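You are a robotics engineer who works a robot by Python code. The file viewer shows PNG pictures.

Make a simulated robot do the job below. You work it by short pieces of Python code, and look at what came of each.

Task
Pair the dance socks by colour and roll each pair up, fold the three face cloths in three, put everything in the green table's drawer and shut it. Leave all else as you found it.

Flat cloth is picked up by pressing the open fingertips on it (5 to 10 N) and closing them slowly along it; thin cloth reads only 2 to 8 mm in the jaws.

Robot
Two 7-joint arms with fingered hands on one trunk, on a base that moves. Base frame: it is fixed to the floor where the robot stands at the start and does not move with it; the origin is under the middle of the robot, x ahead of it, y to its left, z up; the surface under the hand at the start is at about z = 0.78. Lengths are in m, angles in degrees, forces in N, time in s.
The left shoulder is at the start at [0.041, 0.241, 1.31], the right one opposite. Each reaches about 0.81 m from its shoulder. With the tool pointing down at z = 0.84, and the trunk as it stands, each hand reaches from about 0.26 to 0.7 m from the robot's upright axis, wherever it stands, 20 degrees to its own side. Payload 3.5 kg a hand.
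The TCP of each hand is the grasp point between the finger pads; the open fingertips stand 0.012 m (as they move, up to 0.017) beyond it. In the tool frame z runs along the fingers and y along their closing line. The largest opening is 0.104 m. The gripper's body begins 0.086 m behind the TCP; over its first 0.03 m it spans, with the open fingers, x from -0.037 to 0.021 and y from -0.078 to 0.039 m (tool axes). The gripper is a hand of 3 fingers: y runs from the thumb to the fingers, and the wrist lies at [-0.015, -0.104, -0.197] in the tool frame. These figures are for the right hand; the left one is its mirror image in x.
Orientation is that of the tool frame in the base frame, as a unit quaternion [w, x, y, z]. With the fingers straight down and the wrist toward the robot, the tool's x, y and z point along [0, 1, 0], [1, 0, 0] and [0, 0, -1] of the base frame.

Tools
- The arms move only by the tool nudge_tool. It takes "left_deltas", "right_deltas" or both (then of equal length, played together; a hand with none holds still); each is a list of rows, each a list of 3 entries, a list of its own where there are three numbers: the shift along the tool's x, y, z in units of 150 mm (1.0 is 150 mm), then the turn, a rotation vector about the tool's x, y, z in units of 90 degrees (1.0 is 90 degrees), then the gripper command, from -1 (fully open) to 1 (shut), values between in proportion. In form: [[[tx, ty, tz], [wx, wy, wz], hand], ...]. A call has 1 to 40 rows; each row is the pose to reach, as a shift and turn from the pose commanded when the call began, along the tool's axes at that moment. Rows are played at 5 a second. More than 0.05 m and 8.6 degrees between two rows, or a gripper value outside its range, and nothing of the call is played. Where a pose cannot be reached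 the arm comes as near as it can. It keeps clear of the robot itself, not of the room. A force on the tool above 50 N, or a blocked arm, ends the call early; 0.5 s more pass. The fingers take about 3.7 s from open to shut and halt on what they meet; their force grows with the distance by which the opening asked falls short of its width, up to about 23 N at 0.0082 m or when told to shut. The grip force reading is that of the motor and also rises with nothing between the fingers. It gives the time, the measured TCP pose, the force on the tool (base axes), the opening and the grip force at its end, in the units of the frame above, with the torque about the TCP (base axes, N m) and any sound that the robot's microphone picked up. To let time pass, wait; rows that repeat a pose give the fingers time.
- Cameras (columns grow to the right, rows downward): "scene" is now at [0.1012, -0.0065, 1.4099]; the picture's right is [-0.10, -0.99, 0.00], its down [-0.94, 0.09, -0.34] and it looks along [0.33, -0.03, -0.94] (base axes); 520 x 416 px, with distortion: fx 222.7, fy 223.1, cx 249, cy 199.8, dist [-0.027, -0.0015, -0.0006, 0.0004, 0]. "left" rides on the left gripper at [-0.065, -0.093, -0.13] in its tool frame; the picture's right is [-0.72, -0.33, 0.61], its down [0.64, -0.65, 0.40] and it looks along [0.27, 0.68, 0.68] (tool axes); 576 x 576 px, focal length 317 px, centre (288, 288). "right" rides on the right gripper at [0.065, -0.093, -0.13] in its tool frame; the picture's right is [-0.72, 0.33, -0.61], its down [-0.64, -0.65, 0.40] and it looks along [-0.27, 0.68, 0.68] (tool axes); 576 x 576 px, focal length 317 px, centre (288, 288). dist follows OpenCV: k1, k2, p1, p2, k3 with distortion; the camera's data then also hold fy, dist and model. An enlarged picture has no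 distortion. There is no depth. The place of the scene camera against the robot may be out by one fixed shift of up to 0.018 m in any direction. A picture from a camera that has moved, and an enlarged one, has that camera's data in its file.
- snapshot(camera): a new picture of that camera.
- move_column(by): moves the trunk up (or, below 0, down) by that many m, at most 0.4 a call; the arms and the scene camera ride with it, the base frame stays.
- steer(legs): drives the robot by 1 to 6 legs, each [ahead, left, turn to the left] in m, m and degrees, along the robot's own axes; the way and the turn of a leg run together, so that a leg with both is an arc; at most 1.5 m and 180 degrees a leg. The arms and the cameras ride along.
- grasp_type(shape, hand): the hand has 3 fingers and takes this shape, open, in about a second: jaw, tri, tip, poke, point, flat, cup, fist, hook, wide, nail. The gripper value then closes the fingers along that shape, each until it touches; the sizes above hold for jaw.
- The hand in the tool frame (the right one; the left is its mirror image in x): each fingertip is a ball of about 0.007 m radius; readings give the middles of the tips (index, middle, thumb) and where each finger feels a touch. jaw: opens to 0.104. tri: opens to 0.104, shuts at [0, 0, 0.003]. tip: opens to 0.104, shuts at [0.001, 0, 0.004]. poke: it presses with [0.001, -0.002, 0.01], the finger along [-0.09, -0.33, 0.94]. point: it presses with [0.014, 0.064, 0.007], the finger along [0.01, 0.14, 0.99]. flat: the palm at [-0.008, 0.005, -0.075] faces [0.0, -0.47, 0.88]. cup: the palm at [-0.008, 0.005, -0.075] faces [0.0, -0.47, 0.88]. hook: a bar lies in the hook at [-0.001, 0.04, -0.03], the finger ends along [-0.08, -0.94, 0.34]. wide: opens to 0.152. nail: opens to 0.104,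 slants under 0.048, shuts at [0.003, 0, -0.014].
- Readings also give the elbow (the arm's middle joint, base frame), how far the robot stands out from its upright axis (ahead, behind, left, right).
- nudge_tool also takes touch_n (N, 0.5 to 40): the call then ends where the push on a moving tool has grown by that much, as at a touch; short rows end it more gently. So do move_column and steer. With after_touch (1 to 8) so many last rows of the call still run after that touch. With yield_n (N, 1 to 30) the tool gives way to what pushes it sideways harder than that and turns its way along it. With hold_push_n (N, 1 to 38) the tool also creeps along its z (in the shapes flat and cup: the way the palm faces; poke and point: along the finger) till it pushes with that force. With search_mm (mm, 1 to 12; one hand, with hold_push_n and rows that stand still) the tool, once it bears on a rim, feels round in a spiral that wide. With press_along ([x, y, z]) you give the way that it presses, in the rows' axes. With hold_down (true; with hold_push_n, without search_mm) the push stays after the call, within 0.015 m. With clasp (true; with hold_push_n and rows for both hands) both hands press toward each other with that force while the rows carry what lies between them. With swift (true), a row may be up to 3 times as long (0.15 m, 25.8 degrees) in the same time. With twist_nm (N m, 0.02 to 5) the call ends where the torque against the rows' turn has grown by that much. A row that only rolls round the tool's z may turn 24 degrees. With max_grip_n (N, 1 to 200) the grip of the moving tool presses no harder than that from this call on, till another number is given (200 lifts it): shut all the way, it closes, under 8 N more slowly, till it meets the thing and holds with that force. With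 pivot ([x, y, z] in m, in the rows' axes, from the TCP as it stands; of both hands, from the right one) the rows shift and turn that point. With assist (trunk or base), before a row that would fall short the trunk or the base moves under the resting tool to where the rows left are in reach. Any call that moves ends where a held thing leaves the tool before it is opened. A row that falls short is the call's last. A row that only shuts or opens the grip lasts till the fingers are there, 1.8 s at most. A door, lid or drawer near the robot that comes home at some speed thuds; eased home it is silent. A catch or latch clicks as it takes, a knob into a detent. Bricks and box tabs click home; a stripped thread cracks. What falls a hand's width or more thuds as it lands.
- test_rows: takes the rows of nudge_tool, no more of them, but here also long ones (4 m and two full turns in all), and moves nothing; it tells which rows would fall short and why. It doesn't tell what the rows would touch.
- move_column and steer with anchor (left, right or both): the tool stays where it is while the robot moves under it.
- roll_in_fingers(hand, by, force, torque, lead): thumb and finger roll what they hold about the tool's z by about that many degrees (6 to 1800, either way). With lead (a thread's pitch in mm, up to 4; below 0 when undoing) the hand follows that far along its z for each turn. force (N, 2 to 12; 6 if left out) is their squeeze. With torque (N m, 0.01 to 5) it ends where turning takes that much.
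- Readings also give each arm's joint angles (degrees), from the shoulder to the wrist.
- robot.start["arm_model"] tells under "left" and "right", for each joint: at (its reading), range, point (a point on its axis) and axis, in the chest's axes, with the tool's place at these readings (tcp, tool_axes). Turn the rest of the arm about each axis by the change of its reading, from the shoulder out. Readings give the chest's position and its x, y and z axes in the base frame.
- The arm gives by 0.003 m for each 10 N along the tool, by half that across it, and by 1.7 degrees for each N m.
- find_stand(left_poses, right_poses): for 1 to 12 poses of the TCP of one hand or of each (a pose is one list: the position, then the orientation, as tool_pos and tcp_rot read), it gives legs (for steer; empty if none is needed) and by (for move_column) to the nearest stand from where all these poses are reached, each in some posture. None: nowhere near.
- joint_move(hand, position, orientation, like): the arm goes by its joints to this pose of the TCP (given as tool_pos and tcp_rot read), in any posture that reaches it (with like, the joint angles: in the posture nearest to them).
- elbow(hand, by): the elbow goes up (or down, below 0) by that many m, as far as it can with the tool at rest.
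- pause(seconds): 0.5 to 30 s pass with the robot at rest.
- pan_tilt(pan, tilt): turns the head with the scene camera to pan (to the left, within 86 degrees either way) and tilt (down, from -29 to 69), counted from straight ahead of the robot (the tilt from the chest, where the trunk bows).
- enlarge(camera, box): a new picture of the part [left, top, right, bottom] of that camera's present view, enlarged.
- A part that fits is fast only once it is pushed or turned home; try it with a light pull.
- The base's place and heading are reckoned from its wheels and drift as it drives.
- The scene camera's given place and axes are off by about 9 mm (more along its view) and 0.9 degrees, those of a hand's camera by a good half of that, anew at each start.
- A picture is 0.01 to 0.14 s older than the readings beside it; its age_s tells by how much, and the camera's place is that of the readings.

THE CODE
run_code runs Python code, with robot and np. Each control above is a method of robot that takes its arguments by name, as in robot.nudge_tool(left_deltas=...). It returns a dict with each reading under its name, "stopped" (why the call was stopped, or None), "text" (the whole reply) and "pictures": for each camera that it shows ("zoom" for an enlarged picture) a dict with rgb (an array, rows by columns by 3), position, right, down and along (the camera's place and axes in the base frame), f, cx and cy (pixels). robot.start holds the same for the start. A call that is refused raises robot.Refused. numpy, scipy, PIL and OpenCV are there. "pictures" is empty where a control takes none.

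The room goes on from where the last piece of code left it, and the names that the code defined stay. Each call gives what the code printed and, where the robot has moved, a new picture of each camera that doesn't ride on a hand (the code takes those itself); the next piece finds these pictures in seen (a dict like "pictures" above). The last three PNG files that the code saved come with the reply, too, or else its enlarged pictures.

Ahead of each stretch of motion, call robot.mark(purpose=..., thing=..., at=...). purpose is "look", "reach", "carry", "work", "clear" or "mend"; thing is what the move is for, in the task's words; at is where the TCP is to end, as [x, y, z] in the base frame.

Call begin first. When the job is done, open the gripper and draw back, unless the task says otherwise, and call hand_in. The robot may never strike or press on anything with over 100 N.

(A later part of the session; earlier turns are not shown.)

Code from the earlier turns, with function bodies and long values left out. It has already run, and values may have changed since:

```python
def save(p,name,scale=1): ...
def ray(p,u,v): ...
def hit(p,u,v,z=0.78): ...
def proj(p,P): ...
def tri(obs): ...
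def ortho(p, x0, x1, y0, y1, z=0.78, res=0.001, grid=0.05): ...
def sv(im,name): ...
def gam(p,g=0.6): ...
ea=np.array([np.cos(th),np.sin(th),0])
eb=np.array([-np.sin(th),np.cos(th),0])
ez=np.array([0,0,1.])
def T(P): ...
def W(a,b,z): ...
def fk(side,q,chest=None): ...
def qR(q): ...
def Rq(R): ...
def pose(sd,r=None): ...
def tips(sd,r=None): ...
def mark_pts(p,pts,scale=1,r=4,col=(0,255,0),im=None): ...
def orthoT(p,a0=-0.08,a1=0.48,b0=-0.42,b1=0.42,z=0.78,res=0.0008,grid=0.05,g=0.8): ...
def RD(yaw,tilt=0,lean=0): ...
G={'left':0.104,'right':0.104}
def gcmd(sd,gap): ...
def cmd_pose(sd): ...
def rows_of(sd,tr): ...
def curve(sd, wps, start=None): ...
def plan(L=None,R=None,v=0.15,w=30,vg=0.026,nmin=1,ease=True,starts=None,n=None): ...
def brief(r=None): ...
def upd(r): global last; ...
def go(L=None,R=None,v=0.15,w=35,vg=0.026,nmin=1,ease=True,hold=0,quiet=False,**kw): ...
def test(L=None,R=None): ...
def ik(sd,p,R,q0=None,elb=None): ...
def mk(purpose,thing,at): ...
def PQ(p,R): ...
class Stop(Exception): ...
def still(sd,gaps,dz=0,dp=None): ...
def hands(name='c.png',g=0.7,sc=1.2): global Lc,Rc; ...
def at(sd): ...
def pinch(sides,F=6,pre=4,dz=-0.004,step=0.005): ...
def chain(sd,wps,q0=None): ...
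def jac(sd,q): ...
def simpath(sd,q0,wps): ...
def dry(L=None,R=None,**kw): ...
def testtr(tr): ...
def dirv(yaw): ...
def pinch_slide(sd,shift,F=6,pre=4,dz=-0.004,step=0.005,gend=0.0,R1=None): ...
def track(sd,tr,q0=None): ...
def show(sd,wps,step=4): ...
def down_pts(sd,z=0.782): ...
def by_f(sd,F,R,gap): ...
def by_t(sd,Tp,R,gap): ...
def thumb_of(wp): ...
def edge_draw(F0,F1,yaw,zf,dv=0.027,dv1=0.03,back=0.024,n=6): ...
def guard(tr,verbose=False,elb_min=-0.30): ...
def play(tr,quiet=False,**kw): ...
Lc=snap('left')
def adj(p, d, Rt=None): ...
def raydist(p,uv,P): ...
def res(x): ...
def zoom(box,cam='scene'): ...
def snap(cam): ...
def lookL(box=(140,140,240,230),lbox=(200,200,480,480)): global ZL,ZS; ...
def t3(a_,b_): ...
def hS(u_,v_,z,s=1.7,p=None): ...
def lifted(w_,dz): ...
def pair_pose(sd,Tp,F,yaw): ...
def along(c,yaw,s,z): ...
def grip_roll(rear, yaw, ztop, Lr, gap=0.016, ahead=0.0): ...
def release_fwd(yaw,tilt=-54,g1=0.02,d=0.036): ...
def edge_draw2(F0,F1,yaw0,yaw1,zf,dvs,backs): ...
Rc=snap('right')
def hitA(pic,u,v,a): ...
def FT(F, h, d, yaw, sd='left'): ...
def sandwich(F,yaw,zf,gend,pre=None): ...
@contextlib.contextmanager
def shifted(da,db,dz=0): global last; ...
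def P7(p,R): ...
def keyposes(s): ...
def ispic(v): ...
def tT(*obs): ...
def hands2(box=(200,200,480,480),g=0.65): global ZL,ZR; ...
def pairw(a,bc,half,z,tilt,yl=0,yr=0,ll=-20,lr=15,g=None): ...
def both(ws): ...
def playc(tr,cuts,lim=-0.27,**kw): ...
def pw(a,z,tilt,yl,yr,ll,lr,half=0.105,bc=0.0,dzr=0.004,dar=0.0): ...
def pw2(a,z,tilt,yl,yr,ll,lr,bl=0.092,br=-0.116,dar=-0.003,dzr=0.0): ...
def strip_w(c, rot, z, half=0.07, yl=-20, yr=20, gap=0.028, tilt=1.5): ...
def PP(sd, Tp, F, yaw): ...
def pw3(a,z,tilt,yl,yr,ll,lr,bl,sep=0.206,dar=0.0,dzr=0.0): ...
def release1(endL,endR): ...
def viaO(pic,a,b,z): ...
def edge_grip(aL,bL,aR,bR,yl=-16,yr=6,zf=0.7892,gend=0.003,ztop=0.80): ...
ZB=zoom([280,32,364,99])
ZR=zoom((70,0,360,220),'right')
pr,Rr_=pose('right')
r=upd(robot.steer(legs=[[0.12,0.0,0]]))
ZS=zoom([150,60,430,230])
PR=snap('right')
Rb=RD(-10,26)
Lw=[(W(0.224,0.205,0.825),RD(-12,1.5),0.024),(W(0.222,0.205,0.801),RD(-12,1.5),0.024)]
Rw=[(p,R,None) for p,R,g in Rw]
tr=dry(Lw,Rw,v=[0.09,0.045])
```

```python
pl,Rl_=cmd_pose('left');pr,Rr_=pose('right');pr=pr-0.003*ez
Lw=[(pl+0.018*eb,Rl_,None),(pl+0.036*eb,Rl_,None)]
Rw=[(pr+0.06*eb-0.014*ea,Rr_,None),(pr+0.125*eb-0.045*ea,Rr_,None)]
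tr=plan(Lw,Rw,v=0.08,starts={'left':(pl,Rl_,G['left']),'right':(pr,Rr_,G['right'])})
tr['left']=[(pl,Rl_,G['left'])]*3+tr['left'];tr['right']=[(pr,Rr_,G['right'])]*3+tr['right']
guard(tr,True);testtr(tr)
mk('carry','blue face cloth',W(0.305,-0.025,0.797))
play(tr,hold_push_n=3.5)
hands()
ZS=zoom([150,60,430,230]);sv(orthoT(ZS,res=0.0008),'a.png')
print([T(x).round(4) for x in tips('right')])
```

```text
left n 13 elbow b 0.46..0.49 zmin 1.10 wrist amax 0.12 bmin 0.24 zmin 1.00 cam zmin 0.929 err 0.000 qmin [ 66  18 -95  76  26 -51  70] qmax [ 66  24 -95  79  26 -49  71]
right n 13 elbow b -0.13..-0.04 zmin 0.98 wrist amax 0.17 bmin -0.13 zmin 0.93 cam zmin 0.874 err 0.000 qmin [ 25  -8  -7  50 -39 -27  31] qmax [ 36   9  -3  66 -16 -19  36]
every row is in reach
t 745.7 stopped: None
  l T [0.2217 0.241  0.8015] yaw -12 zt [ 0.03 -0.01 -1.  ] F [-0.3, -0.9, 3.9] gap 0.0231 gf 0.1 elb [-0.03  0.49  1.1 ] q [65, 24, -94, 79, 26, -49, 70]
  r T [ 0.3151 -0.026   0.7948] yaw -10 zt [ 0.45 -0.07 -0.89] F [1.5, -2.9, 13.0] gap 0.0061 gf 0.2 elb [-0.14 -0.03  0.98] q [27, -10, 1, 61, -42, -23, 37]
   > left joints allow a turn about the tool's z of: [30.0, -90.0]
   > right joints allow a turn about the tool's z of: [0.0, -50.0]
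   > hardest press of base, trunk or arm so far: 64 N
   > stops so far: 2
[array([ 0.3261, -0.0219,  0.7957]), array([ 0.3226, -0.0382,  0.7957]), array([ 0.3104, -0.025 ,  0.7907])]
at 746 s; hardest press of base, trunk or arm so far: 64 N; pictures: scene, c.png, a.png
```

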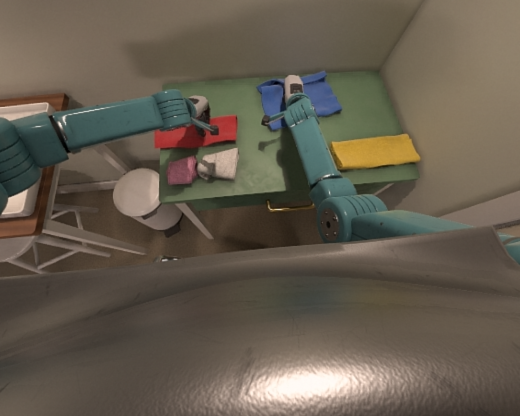

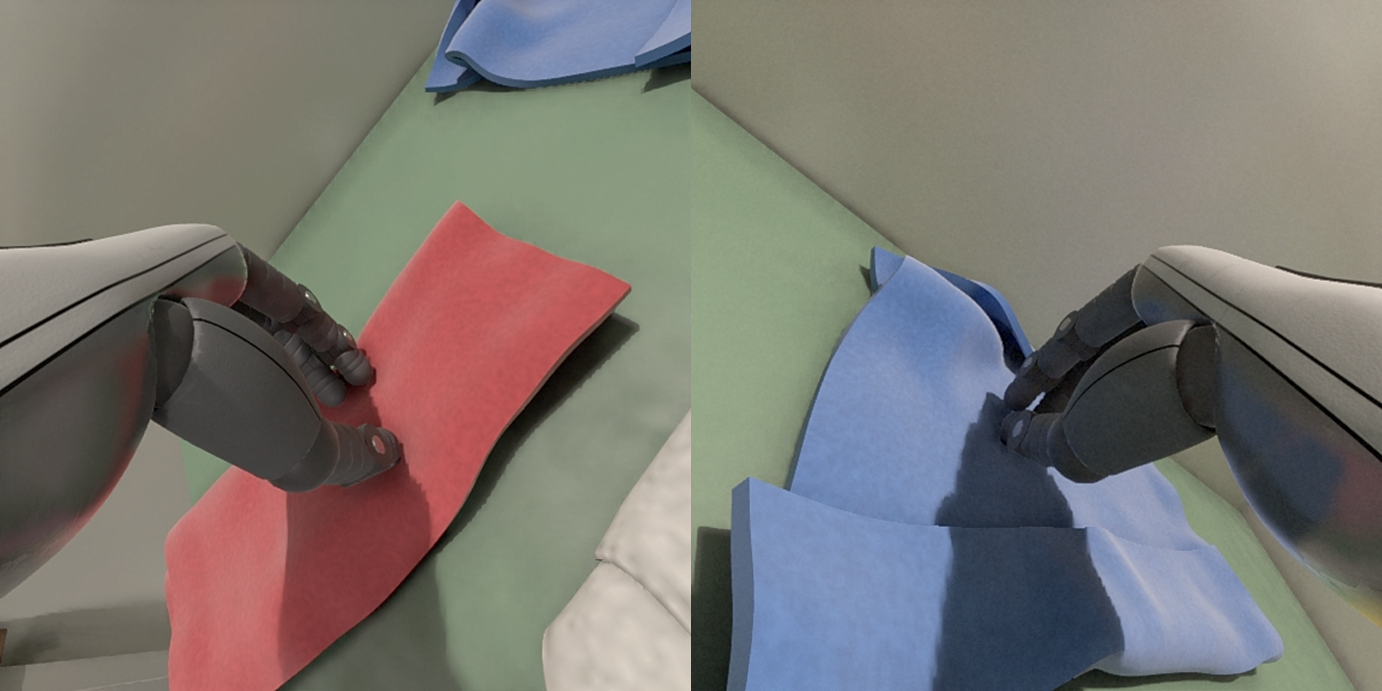

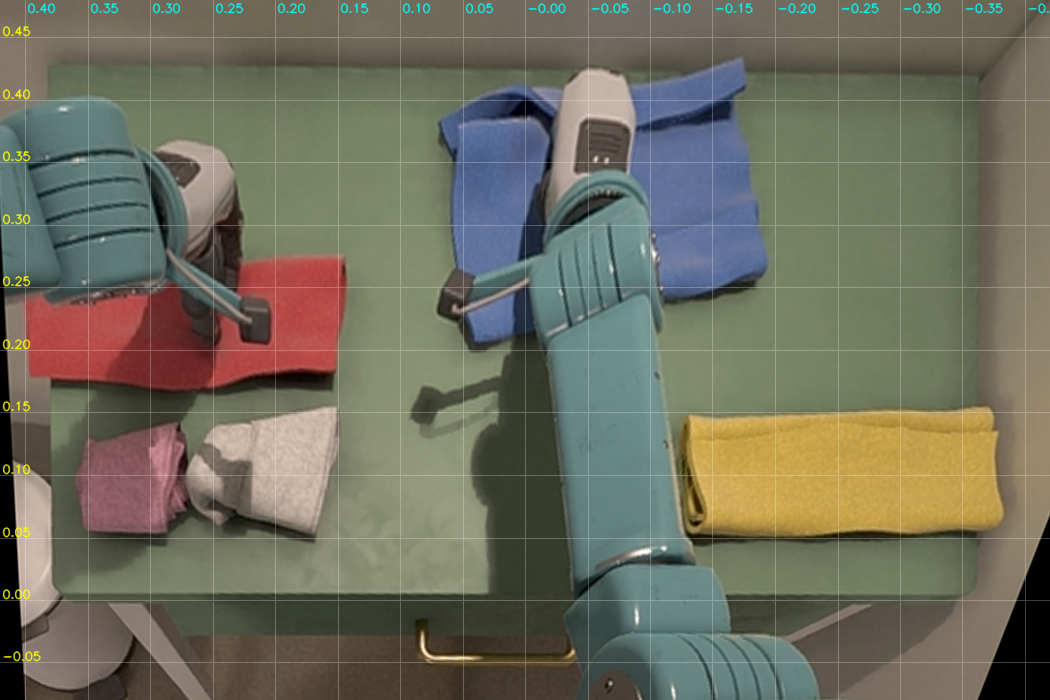

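```python
brief()
S=zoom([150,60,430,230]);save(gam(S,0.8),'a.png')
sv(orthoT(S,-0.08,0.48,-0.42,0.44),'b.png')
hands()
```

```text
t 745.7 stopped: None
  l T [0.2217 0.241  0.8015] yaw -12 zt [ 0.03 -0.01 -1.  ] F [-0.3, -0.9, 3.9] gap 0.0231 gf 0.1 elb [-0.03  0.49  1.1 ] q [65, 24, -94, 79, 26, -49, 70]
  r T [ 0.3151 -0.026   0.7948] yaw -10 zt [ 0.45 -0.07 -0.89] F [1.5, -2.9, 13.0] gap 0.0061 gf 0.2 elb [-0.14 -0.03  0.98] q [27, -10, 1, 61, -42, -23, 37]
   > left joints allow a turn about the tool's z of: [30.0, -90.0]
   > right joints allow a turn about the tool's z of: [0.0, -50.0]
   > hardest press of base, trunk or arm so far: 64 N
   > stops so far: 2
at 746 s; hardest press of base, trunk or arm so far: 64 N; pictures: a.png, b.png, c.png
```

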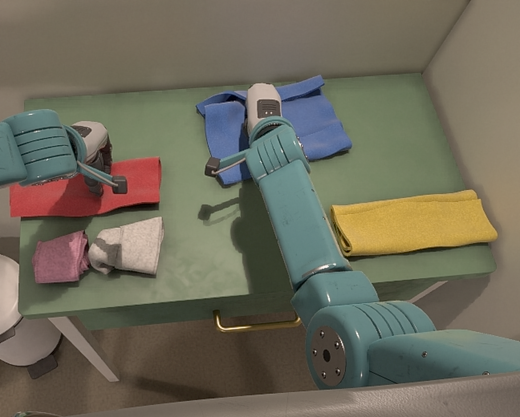

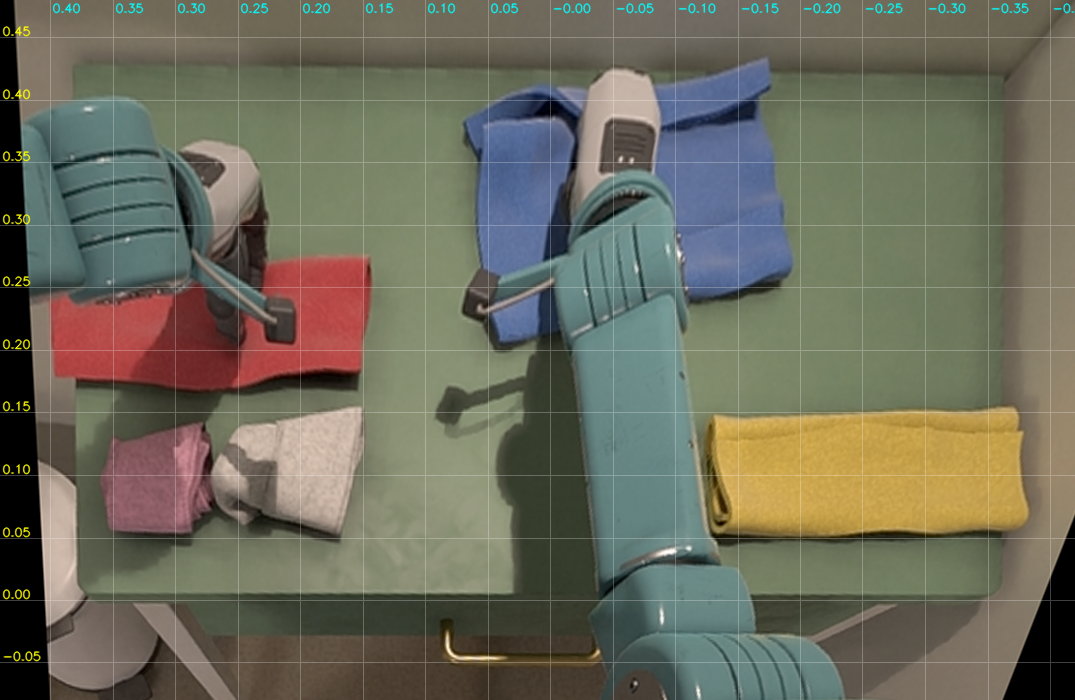

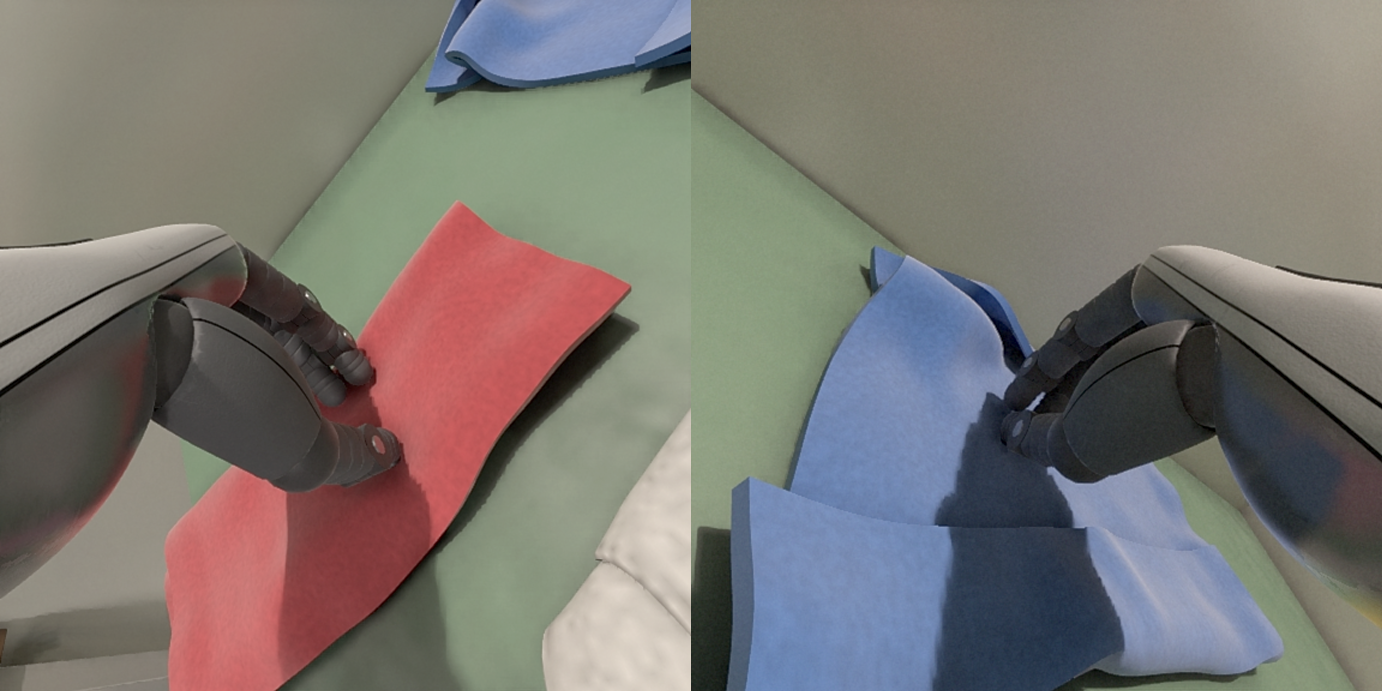

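```python
print([T(t).round(4) for t in tips('right')], T(cmd_pose('right')[0]).round(4))
sv(orthoT(S,0.15,0.46,-0.24,0.16,res=0.0004),'b.png')
zt=0.7888
Rw=[by_t('right',W(0.305,-0.016,zt),RD(-10,26),0.006),by_t('right',W(0.275,0.035,zt),RD(-10,22),0.012),by_t('right',W(0.235,0.040,zt),RD(-10,2),0.035)]
Lw=[(W(0.222,0.241,0.825),RD(-12,3),0.026),(W(0.18,0.27,0.87),RD(-14,12),0.045),(W(0.15,0.28,0.89),RD(-16,22),0.055)]
tr=dry(Lw,Rw,v=0.06,w=20)
for x in track('right',tr['right']): print(x[0].round().astype(int),x[1].round(2),round(x[2],4))
testtr(tr)
```

```text
[array([ 0.3261, -0.0219,  0.7957]), array([ 0.3226, -0.0382,  0.7957]), array([ 0.3104, -0.025 ,  0.7907])] [ 0.3155 -0.0257  0.7914]
left n 14 elbow b 0.49..0.60 zmin 1.11 wrist amax 0.12 bmin 0.28 zmin 1.00 cam zmin 0.934 err 0.000 qmin [ 58  24 -94  80  -8 -58  70] qmax [ 67  47 -92 118  26 -49  86]
right n 14 elbow b -0.03..0.00 zmin 0.99 wrist amax 0.15 bmin -0.01 zmin 0.92 cam zmin 0.868 err 0.000 qmin [ 25 -17  -1  60 -46 -55  19] qmax [ 30 -10   2  68 -28 -23  37]
[ 28 -10   2  60 -43 -23  37] [-0.14 -0.03  0.99] 0.0
[ 27 -11   1  61 -42 -24  36] [-0.14 -0.03  0.99] 0.0
[ 27 -11   1  61 -43 -25  36] [-0.14 -0.03  0.99] 0.0
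[ 27 -12   1  62 -43 -27  36] [-0.14 -0.02  0.99] 0.0
[ 27 -14   0  63 -44 -28  36] [-0.14 -0.01  0.99] 0.0
[ 26 -15   0  64 -45 -29  36] [-0.15 -0.01  0.99] 0.0
[ 25 -16   0  65 -46 -30  36] [-0.15 -0.    0.99] 0.0
[ 25 -17  -1  66 -45 -32  35] [-0.16  0.    0.99] 0.0
[ 25 -17  -1  67 -42 -35  32] [-0.15  0.    0.99] 0.0
[ 26 -17  -1  68 -37 -40  28] [-0.15  0.    0.99] 0.0
[ 27 -17  -1  68 -34 -45  25] [-0.14  0.    0.99] 0.0
[ 28 -17   0  68 -31 -49  22] [-0.14  0.    1.  ] 0.0
[ 30 -17   1  67 -29 -53  20] [-0.13  0.    1.  ] 0.0
[ 30 -17   1  67 -28 -55  19] [-0.13  0.    1.  ] 0.0
every row is in reach
at 746 s; hardest press of base, trunk or arm so far: 64 N; pictures: scene, b.png
```

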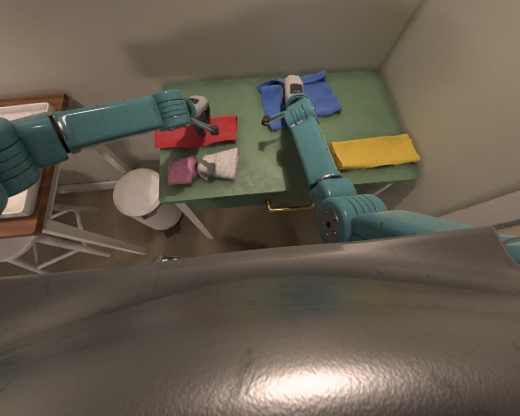

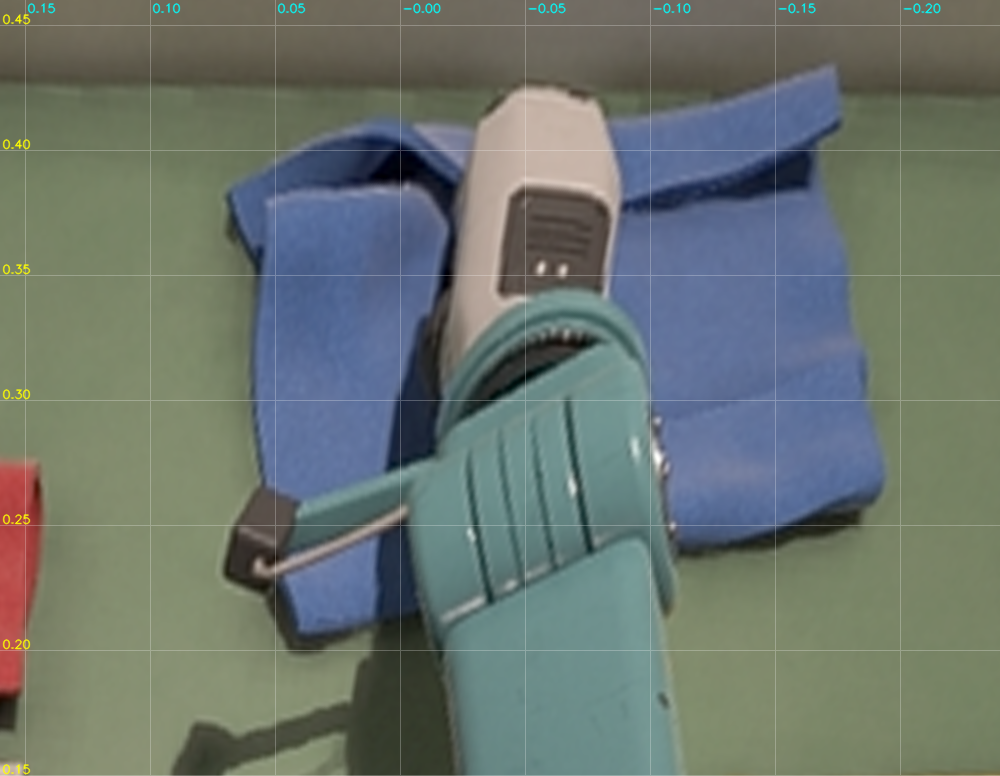

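```python
zt=0.7890
Rw=[by_t('right',W(0.306,-0.016,zt),RD(-9,25),0.008),by_t('right',W(0.285,0.022,zt),RD(-5,14),0.022),by_t('right',W(0.268,0.034,zt),RD(-3,1.5),0.036)]
tr=dry(Lw,Rw,v=0.06,w=18)
mk('work','blue face cloth',Rw[-1][0])
play(tr)
S=zoom([150,60,430,230]);sv(orthoT(S,-0.02,0.46,-0.30,0.30,res=0.0006),'b.png');hands()
print([T(t).round(4) for t in tips('right')])
```

```text
left n 13 elbow b 0.49..0.60 zmin 1.11 wrist amax 0.12 bmin 0.28 zmin 1.00 cam zmin 0.933 err 0.000 qmin [ 58  24 -94  80  -8 -58  70] qmax [ 67  47 -92 118  26 -49  86]
right n 13 elbow b -0.04..-0.03 zmin 0.99 wrist amax 0.18 bmin -0.01 zmin 0.92 cam zmin 0.868 err 0.000 qmin [ 28 -11  -5  55 -42 -52  16] qmax [ 39  -9   1  62 -16 -23  36]
t 749.5 stopped: None
  l T [0.1508 0.2796 0.8898] yaw -16 zt [ 0.36 -0.1  -0.93] F [0.7, 0.4, 0.5] gap 0.0538 gf 0.0 elb [-0.1   0.6   1.11] q [58, 46, -92, 118, -7, -58, 85]
  r T [0.2924 0.035  0.7928] yaw -3 zt [ 0.02 -0.   -1.  ] F [1.4, 1.1, 8.7] gap 0.025 gf 1.0 elb [-0.08 -0.07  1.02] q [41, -1, -25, 56, -4, -55, 30]
   > left joints allow a turn about the tool's z of: [330.0, -110.0]
   > right joints allow a turn about the tool's z of: [40.0, -50.0]
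   > hardest press of base, trunk or arm so far: 64 N
   > stops so far: 2
[array([0.3067, 0.0395, 0.7894]), array([0.3087, 0.0223, 0.7902]), array([0.2756, 0.0377, 0.7917])]
at 750 s; hardest press of base, trunk or arm so far: 64 N; pictures: scene, b.png, c.png
```

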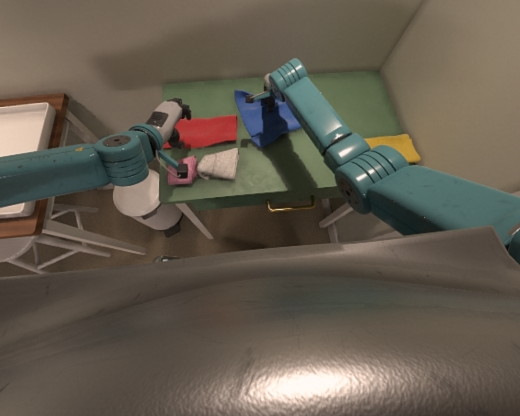

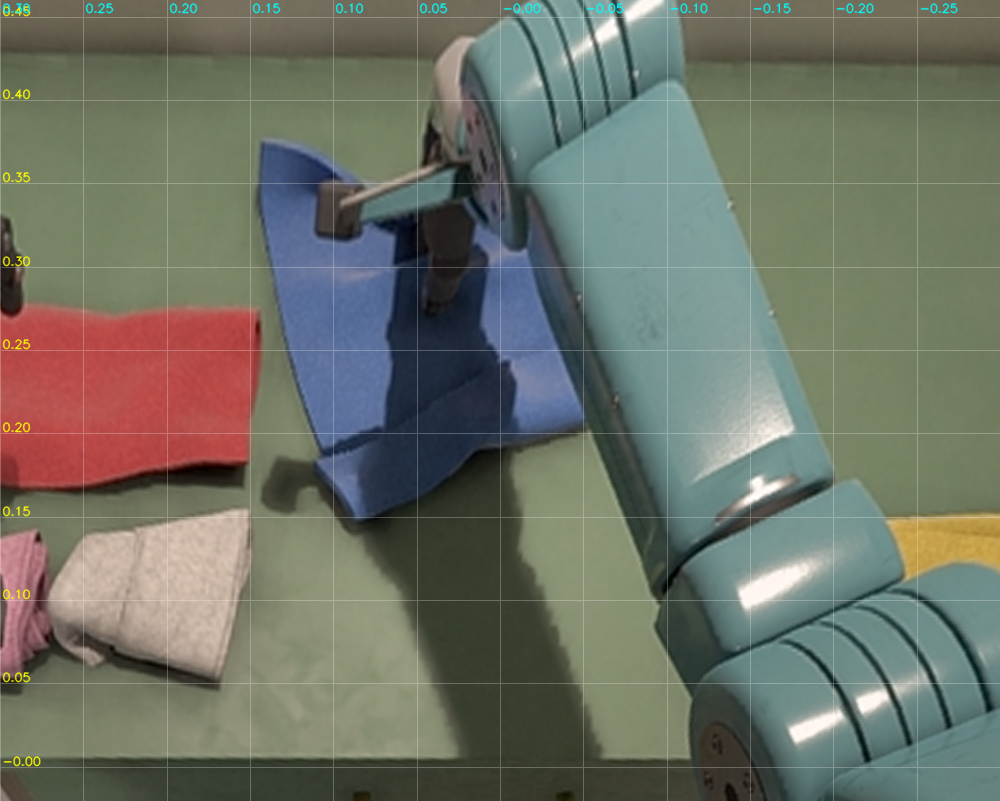

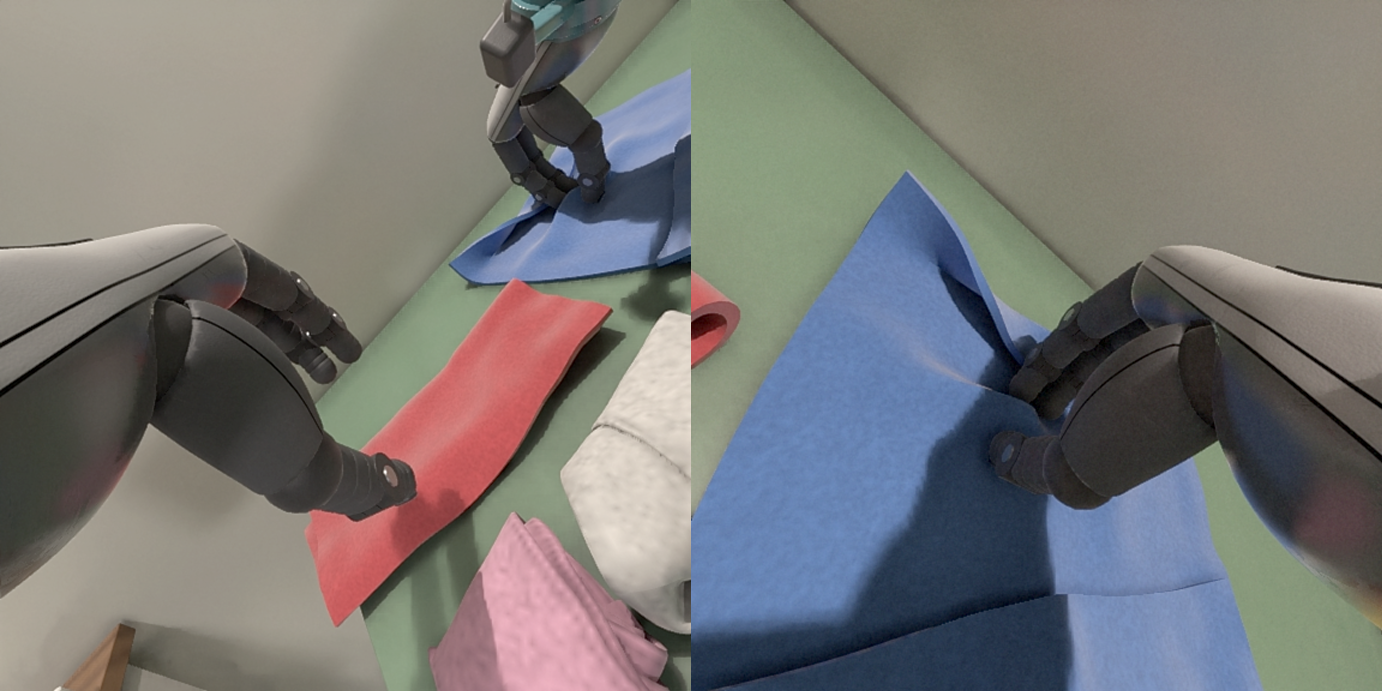

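```python
z=0.7912
Rw=[(W(0.262,0.041,z),RD(-14,1.5),None),(W(0.215,0.043,z),RD(-15,1.5),None)]
tr=dry(None,Rw,v=0.06,w=18)
mk('work','blue face cloth',Rw[-1][0])
play(tr)
S=zoom([150,60,430,230]);sv(orthoT(S,-0.06,0.42,-0.30,0.30,res=0.0006),'b.png');hands()
```

```text
right n 8 elbow b -0.07..-0.06 zmin 0.98 wrist amax 0.18 bmin 0.03 zmin 0.99 cam zmin 0.918 err 0.000 qmin [ 26  -3 -26  57 -18 -69  33] qmax [ 40  -1 -25  79  -6 -56  45]
t 751.7 stopped: None
  l T [0.1508 0.2793 0.8895] yaw -16 zt [ 0.36 -0.1  -0.93] F [0.4, 1.2, 0.3] gap 0.0538 gf 0.1 elb [-0.1   0.6   1.11] q [58, 46, -92, 118, -7, -58, 85]
  r T [0.216  0.0423 0.7937] yaw -15 zt [ 0.03 -0.01 -1.  ] F [3.3, -0.1, 7.9] gap 0.0176 gf 0.2 elb [-0.13 -0.1   0.98] q [30, 6, -37, 79, -11, -72, 53]
   > right joints allow a turn about the tool's z of: [70.0, -110.0]
   > hardest press of base, trunk or arm so far: 64 N
   > stops so far: 2
at 752 s; hardest press of base, trunk or arm so far: 64 N; pictures: scene, b.png, c.png
```

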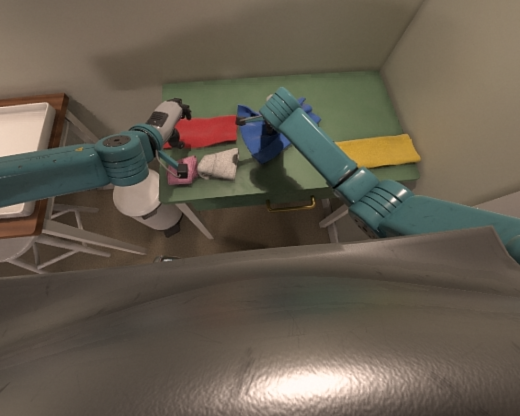

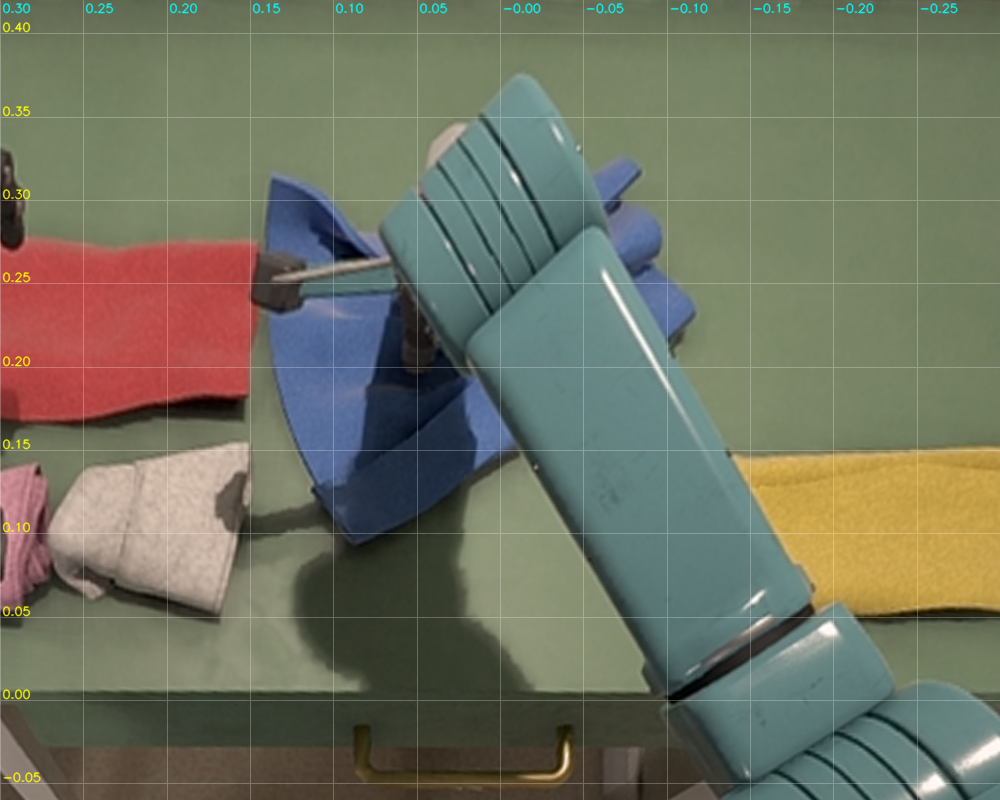

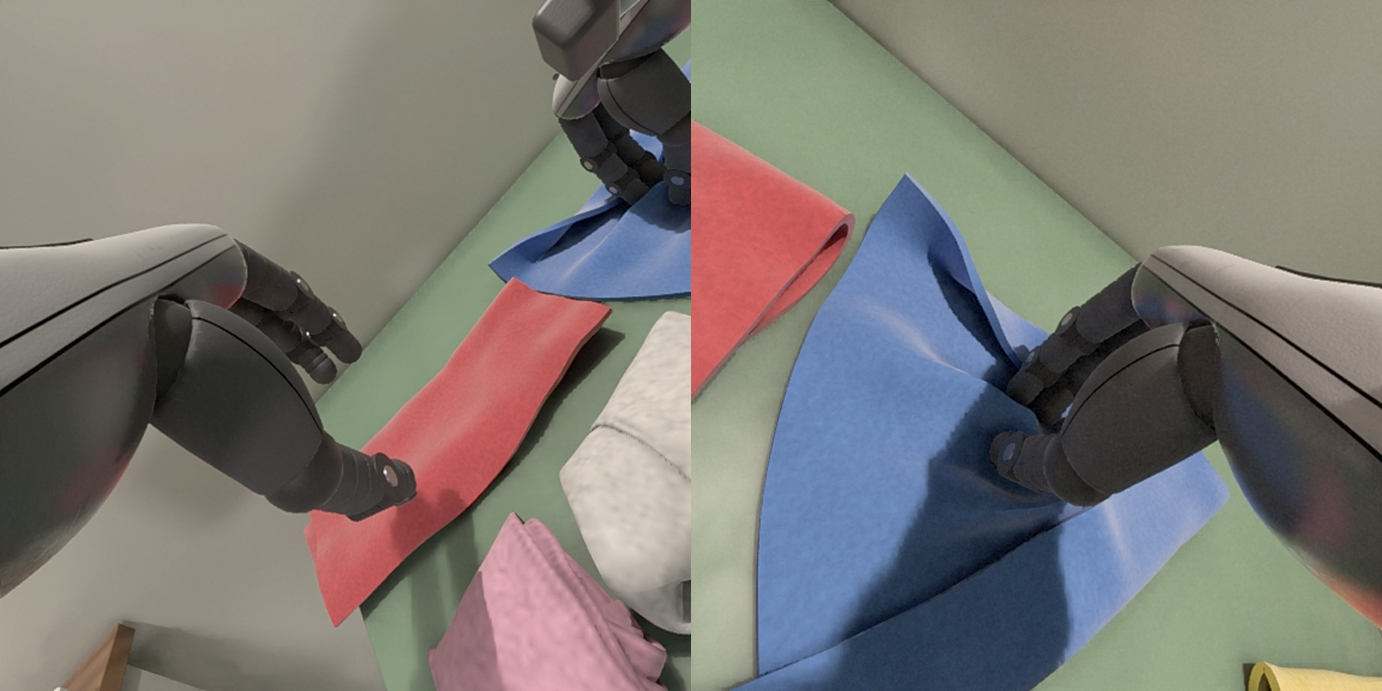

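```python
Rw=[(W(0.216,0.040,0.812),RD(-14,4),0.036),(W(0.225,-0.01,0.836),RD(-6,14),0.04),by_t('right',W(0.229,-0.080,0.822),RD(2,22),0.044)]
Lw=[(W(0.150,0.275,0.889),RD(-16,22),0.054),(W(0.148,0.22,0.875),RD(-16,22),0.05),by_t('left',W(0.123,0.11,0.84),RD(-16,22),0.044)]
tr=dry(Lw,Rw,v=[0.06,0.12,0.12],w=25)
testtr(tr)
mk('reach','blue face cloth',Rw[-1][0])
play(tr)
S=zoom([150,60,430,230]);sv(orthoT(S,-0.06,0.42,-0.30,0.30,res=0.0006),'b.png');hands()
```

```text
left n 11 elbow b 0.44..0.59 zmin 1.05 wrist amax -0.01 bmin 0.16 zmin 1.00 cam zmin 0.939 err 0.000 qmin [ 54  13 -93  95 -11 -69  85] qmax [ 58  46 -92 118  -8 -58  86]
right n 11 elbow b -0.22..-0.10 zmin 0.98 wrist amax 0.10 bmin -0.10 zmin 0.98 cam zmin 0.921 err 0.000 qmin [ 24   6 -37  80 -12 -73  45] qmax [ 30  30 -34  95  -2 -41  53]
every row is in reach
t 754.8 stopped: None
  l T [0.1485 0.1025 0.8534] yaw -16 zt [ 0.36 -0.1  -0.93] F [1.1, 1.4, 0.2] gap 0.0437 gf 0.1 elb [-0.05  0.44  1.05] q [54, 13, -93, 95, -11, -69, 86]
  r T [ 0.2526 -0.08    0.8326] yaw 1 zt [ 0.36  0.   -0.93] F [-0.4, 1.0, -0.4] gap 0.0428 gf 0.0 elb [-0.16 -0.22  1.  ] q [25, 31, -36, 90, -3, -42, 47]
   > left joints allow a turn about the tool's z of: [170.0, -70.0]
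   > right joints allow a turn about the tool's z of: [160.0, -40.0]
   > hardest press of base, trunk or arm so far: 64 N
   > stops so far: 2
at 755 s; hardest press of base, trunk or arm so far: 64 N; pictures: scene, b.png, c.png
```

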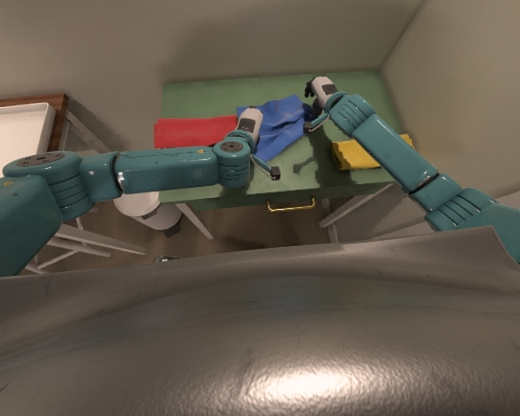

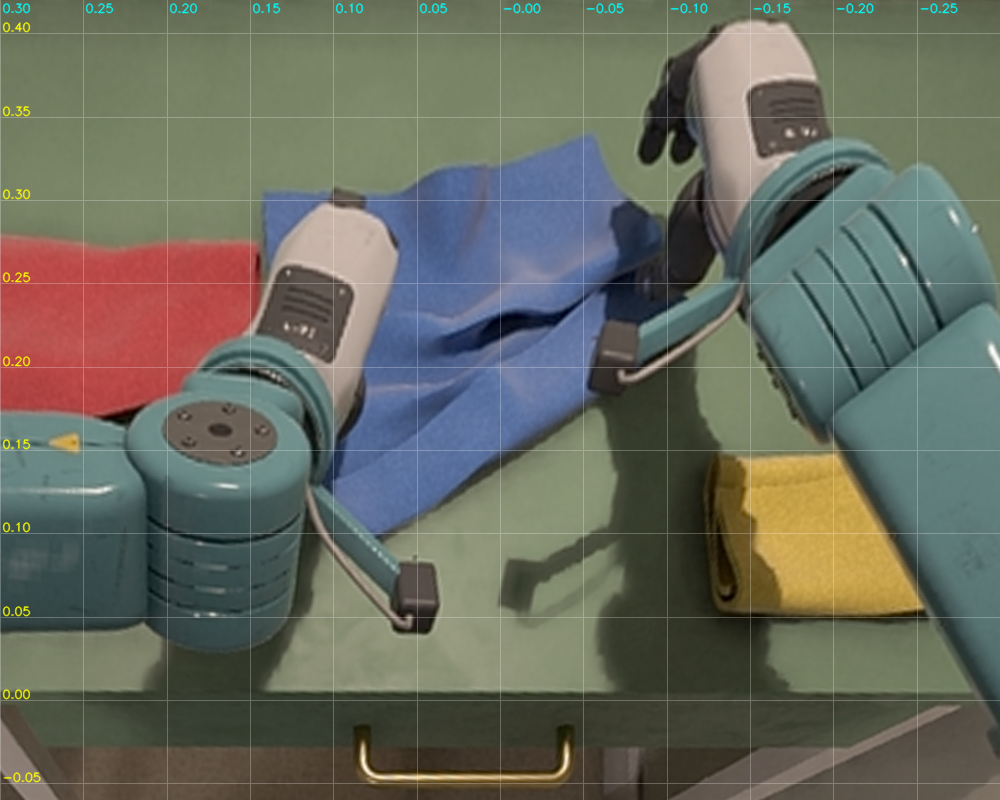

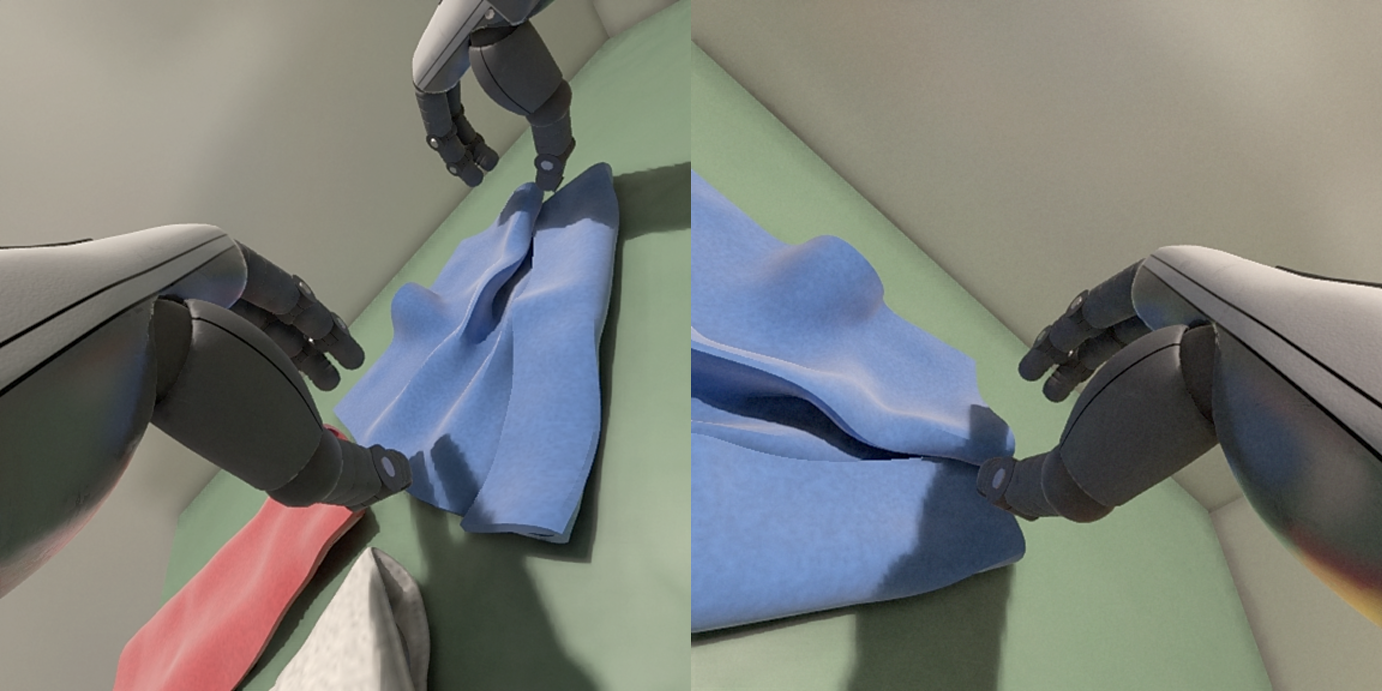

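```python
def hL(u,v,z): return T(hit(Lc,u/1.2,v/1.2,z)).round(3)
def hR(u,v,z): return T(hit(Rc,(u-691)/1.2,v/1.2,z)).round(3)
print('L band corner',hL(465,520,0.79),'fold left',hL(568,538,0.786),'fold mid',hL(600,400,0.787),'fold right',hL(607,165,0.788))
print('R fold right',hR(1022,558,0.787),'free edge',hR(960,462,0.79),hR(850,460,0.79),'fold',hR(900,598,0.786))
sv(np.hstack([orthoT(Lc,0.04,0.36,-0.16,0.18,z=0.788,res=0.0005),orthoT(Rc,0.04,0.36,-0.16,0.18,z=0.788,res=0.0005)]),'b.png')
```

```text
L band corner [0.121 0.108 0.79 ] fold left [0.088 0.083 0.786] fold mid [0.115 0.031 0.787] fold right [ 0.233 -0.129  0.788]
R fold right [ 0.229 -0.121  0.787] free edge [ 0.25  -0.073  0.79 ] [ 0.217 -0.031  0.79 ] fold [ 0.188 -0.073  0.786]
at 755 s; hardest press of base, trunk or arm so far: 64 N; pictures: b.png
```

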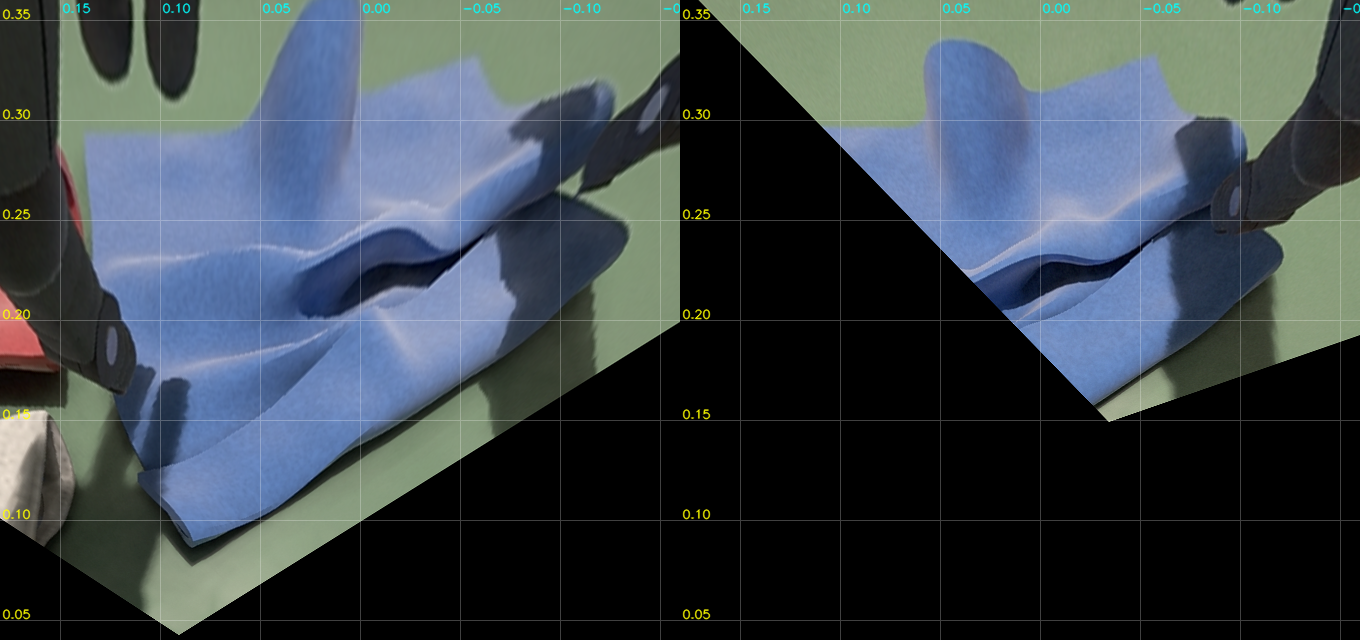

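```python
g=0.044
def th2(al,bl,ar,br,z,tl=22,yl=-16,yr=2,g=g): return by_t('left',W(al,bl,z),RD(yl,tl),g),by_t('right',W(ar,br,z),RD(yr,tl),g)
Lw,Rw=both([th2(0.119,0.078,0.226,-0.085,0.812),th2(0.118,0.074,0.226,-0.086,0.7932)])
tr=dry(Lw,Rw,v=[0.09,0.04],w=25)
mk('reach','blue face cloth',Rw[-1][0])
play(tr)
print([T(tips(s)[2]).round(4) for s in('left','right')])
Lw,Rw=both([th2(0.112,0.096,0.172,-0.087,0.7932),th2(0.108,0.108,0.108,-0.084,0.7932)])
tr=dry(Lw,Rw,v=0.07,w=25)
hands()
```

```text
left n 6 elbow b 0.39..0.43 zmin 1.03 wrist amax -0.01 bmin 0.13 zmin 0.95 cam zmin 0.893 err 0.000 qmin [ 50   4 -95  81 -16 -69  86] qmax [ 54  11 -93  93 -12 -64  90]
right n 6 elbow b -0.23..-0.22 zmin 1.00 wrist amax 0.08 bmin -0.11 zmin 0.95 cam zmin 0.893 err 0.000 qmin [ 23  29 -36  85  -5 -41  47] qmax [ 25  31 -35  90  -3 -35  48]
t 756.5 stopped: None
  l T [0.1432 0.0672 0.8083] yaw -16 zt [ 0.36 -0.1  -0.93] F [0.1, 1.1, 2.9] gap 0.043 gf 0.1 elb [-0.07  0.39  1.03] q [50, 5, -95, 81, -16, -65, 90]
  r T [ 0.2532 -0.0848  0.8076] yaw 2 zt [ 0.37  0.01 -0.93] F [-0.8, 1.1, 2.1] gap 0.043 gf 0.1 elb [-0.17 -0.22  1.  ] q [24, 29, -35, 85, -5, -35, 47]
   > left joints allow a turn about the tool's z of: [140.0, -50.0]
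   > right joints allow a turn about the tool's z of: [150.0, -40.0]
   > hardest press of base, trunk or arm so far: 64 N
   > stops so far: 2
[array([0.1173, 0.0747, 0.7943]), array([ 0.2266, -0.0858,  0.7943])]
left n 10 elbow b 0.39..0.43 zmin 1.03 wrist amax -0.02 bmin 0.13 zmin 0.95 cam zmin 0.892 err 0.000 qmin [ 50   5 -96  82 -17 -66  90] qmax [ 50  11 -95  89 -16 -65  91]
right n 10 elbow b -0.25..-0.22 zmin 0.99 wrist amax 0.08 bmin -0.11 zmin 0.95 cam zmin 0.893 err 0.000 qmin [  1  30 -35  86 -16 -41  48] qmax [ 22  35 -28 109  -6 -36  54]
at 756 s; hardest press of base, trunk or arm so far: 64 N; pictures: scene, c.png
```

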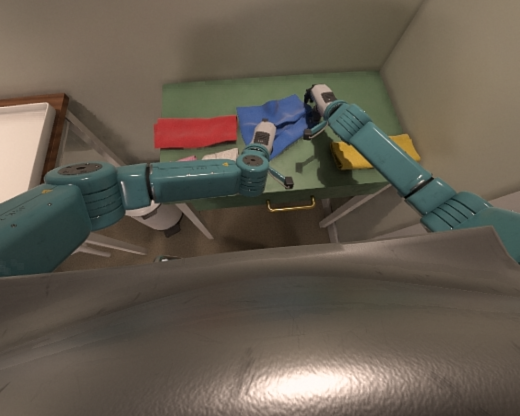

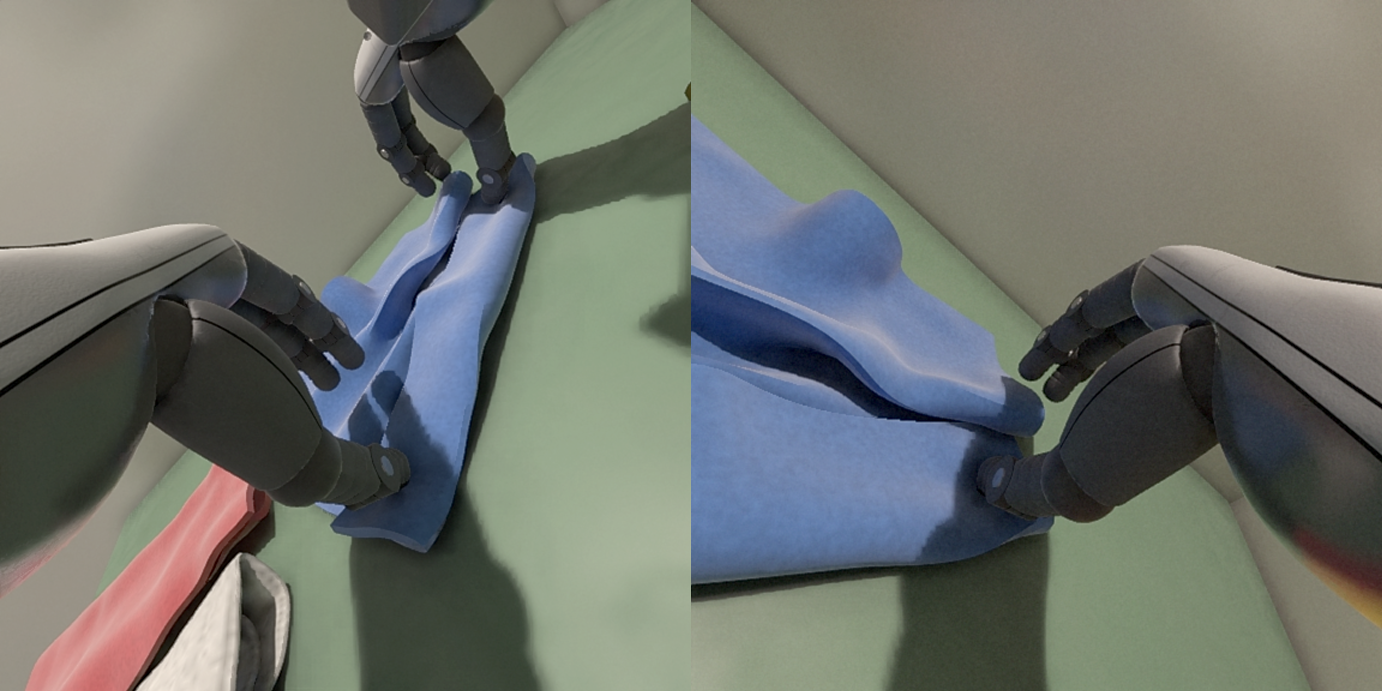

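```python
Lw,Rw=both([th2(0.120,0.097,0.176,-0.085,0.7926),th2(0.124,0.107,0.124,-0.083,0.7926)])
tr=dry(Lw,Rw,v=0.07,w=25)
mk('work','blue face cloth',Rw[-1][0])
playc(tr,[6],lim=-0.27)
S=zoom([150,60,430,230]);sv(orthoT(S,-0.06,0.42,-0.30,0.30,res=0.0006),'b.png');hands()
```

```text
left n 9 elbow b 0.39..0.42 zmin 1.03 wrist amax -0.01 bmin 0.13 zmin 0.95 cam zmin 0.892 err 0.000 qmin [ 50   5 -95  82 -16 -64  90] qmax [ 51  10 -95  86 -16 -63  90]
right n 9 elbow b -0.24..-0.22 zmin 0.99 wrist amax 0.08 bmin -0.11 zmin 0.95 cam zmin 0.892 err 0.000 qmin [  4  30 -35  86 -15 -40  48] qmax [ 22  34 -29 106  -6 -36  53]
elbow -0.241 [10, 34, -32, 100, -11, -40, 52]
elbow -0.245 [4, 35, -30, 106, -15, -41, 54]
t 759.1 stopped: None
  l T [0.1492 0.0997 0.8075] yaw -16 zt [ 0.36 -0.1  -0.93] F [-0.5, -0.1, 4.6] gap 0.0443 gf 0.1 elb [-0.07  0.42  1.03] q [50, 10, -94, 86, -16, -64, 90]
  r T [ 0.1512 -0.0817  0.8076] yaw 2 zt [ 0.38  0.01 -0.93] F [1.6, 0.5, 3.6] gap 0.0433 gf 0.0 elb [-0.26 -0.24  0.99] q [4, 35, -30, 106, -15, -41, 54]
   > left joints allow a turn about the tool's z of: [160.0, -60.0]
   > right joints allow a turn about the tool's z of: [60.0, -60.0]
   > hardest press of base, trunk or arm so far: 64 N
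   > stops so far: 2
at 759 s; hardest press of base, trunk or arm so far: 64 N; pictures: scene, b.png, c.png
```

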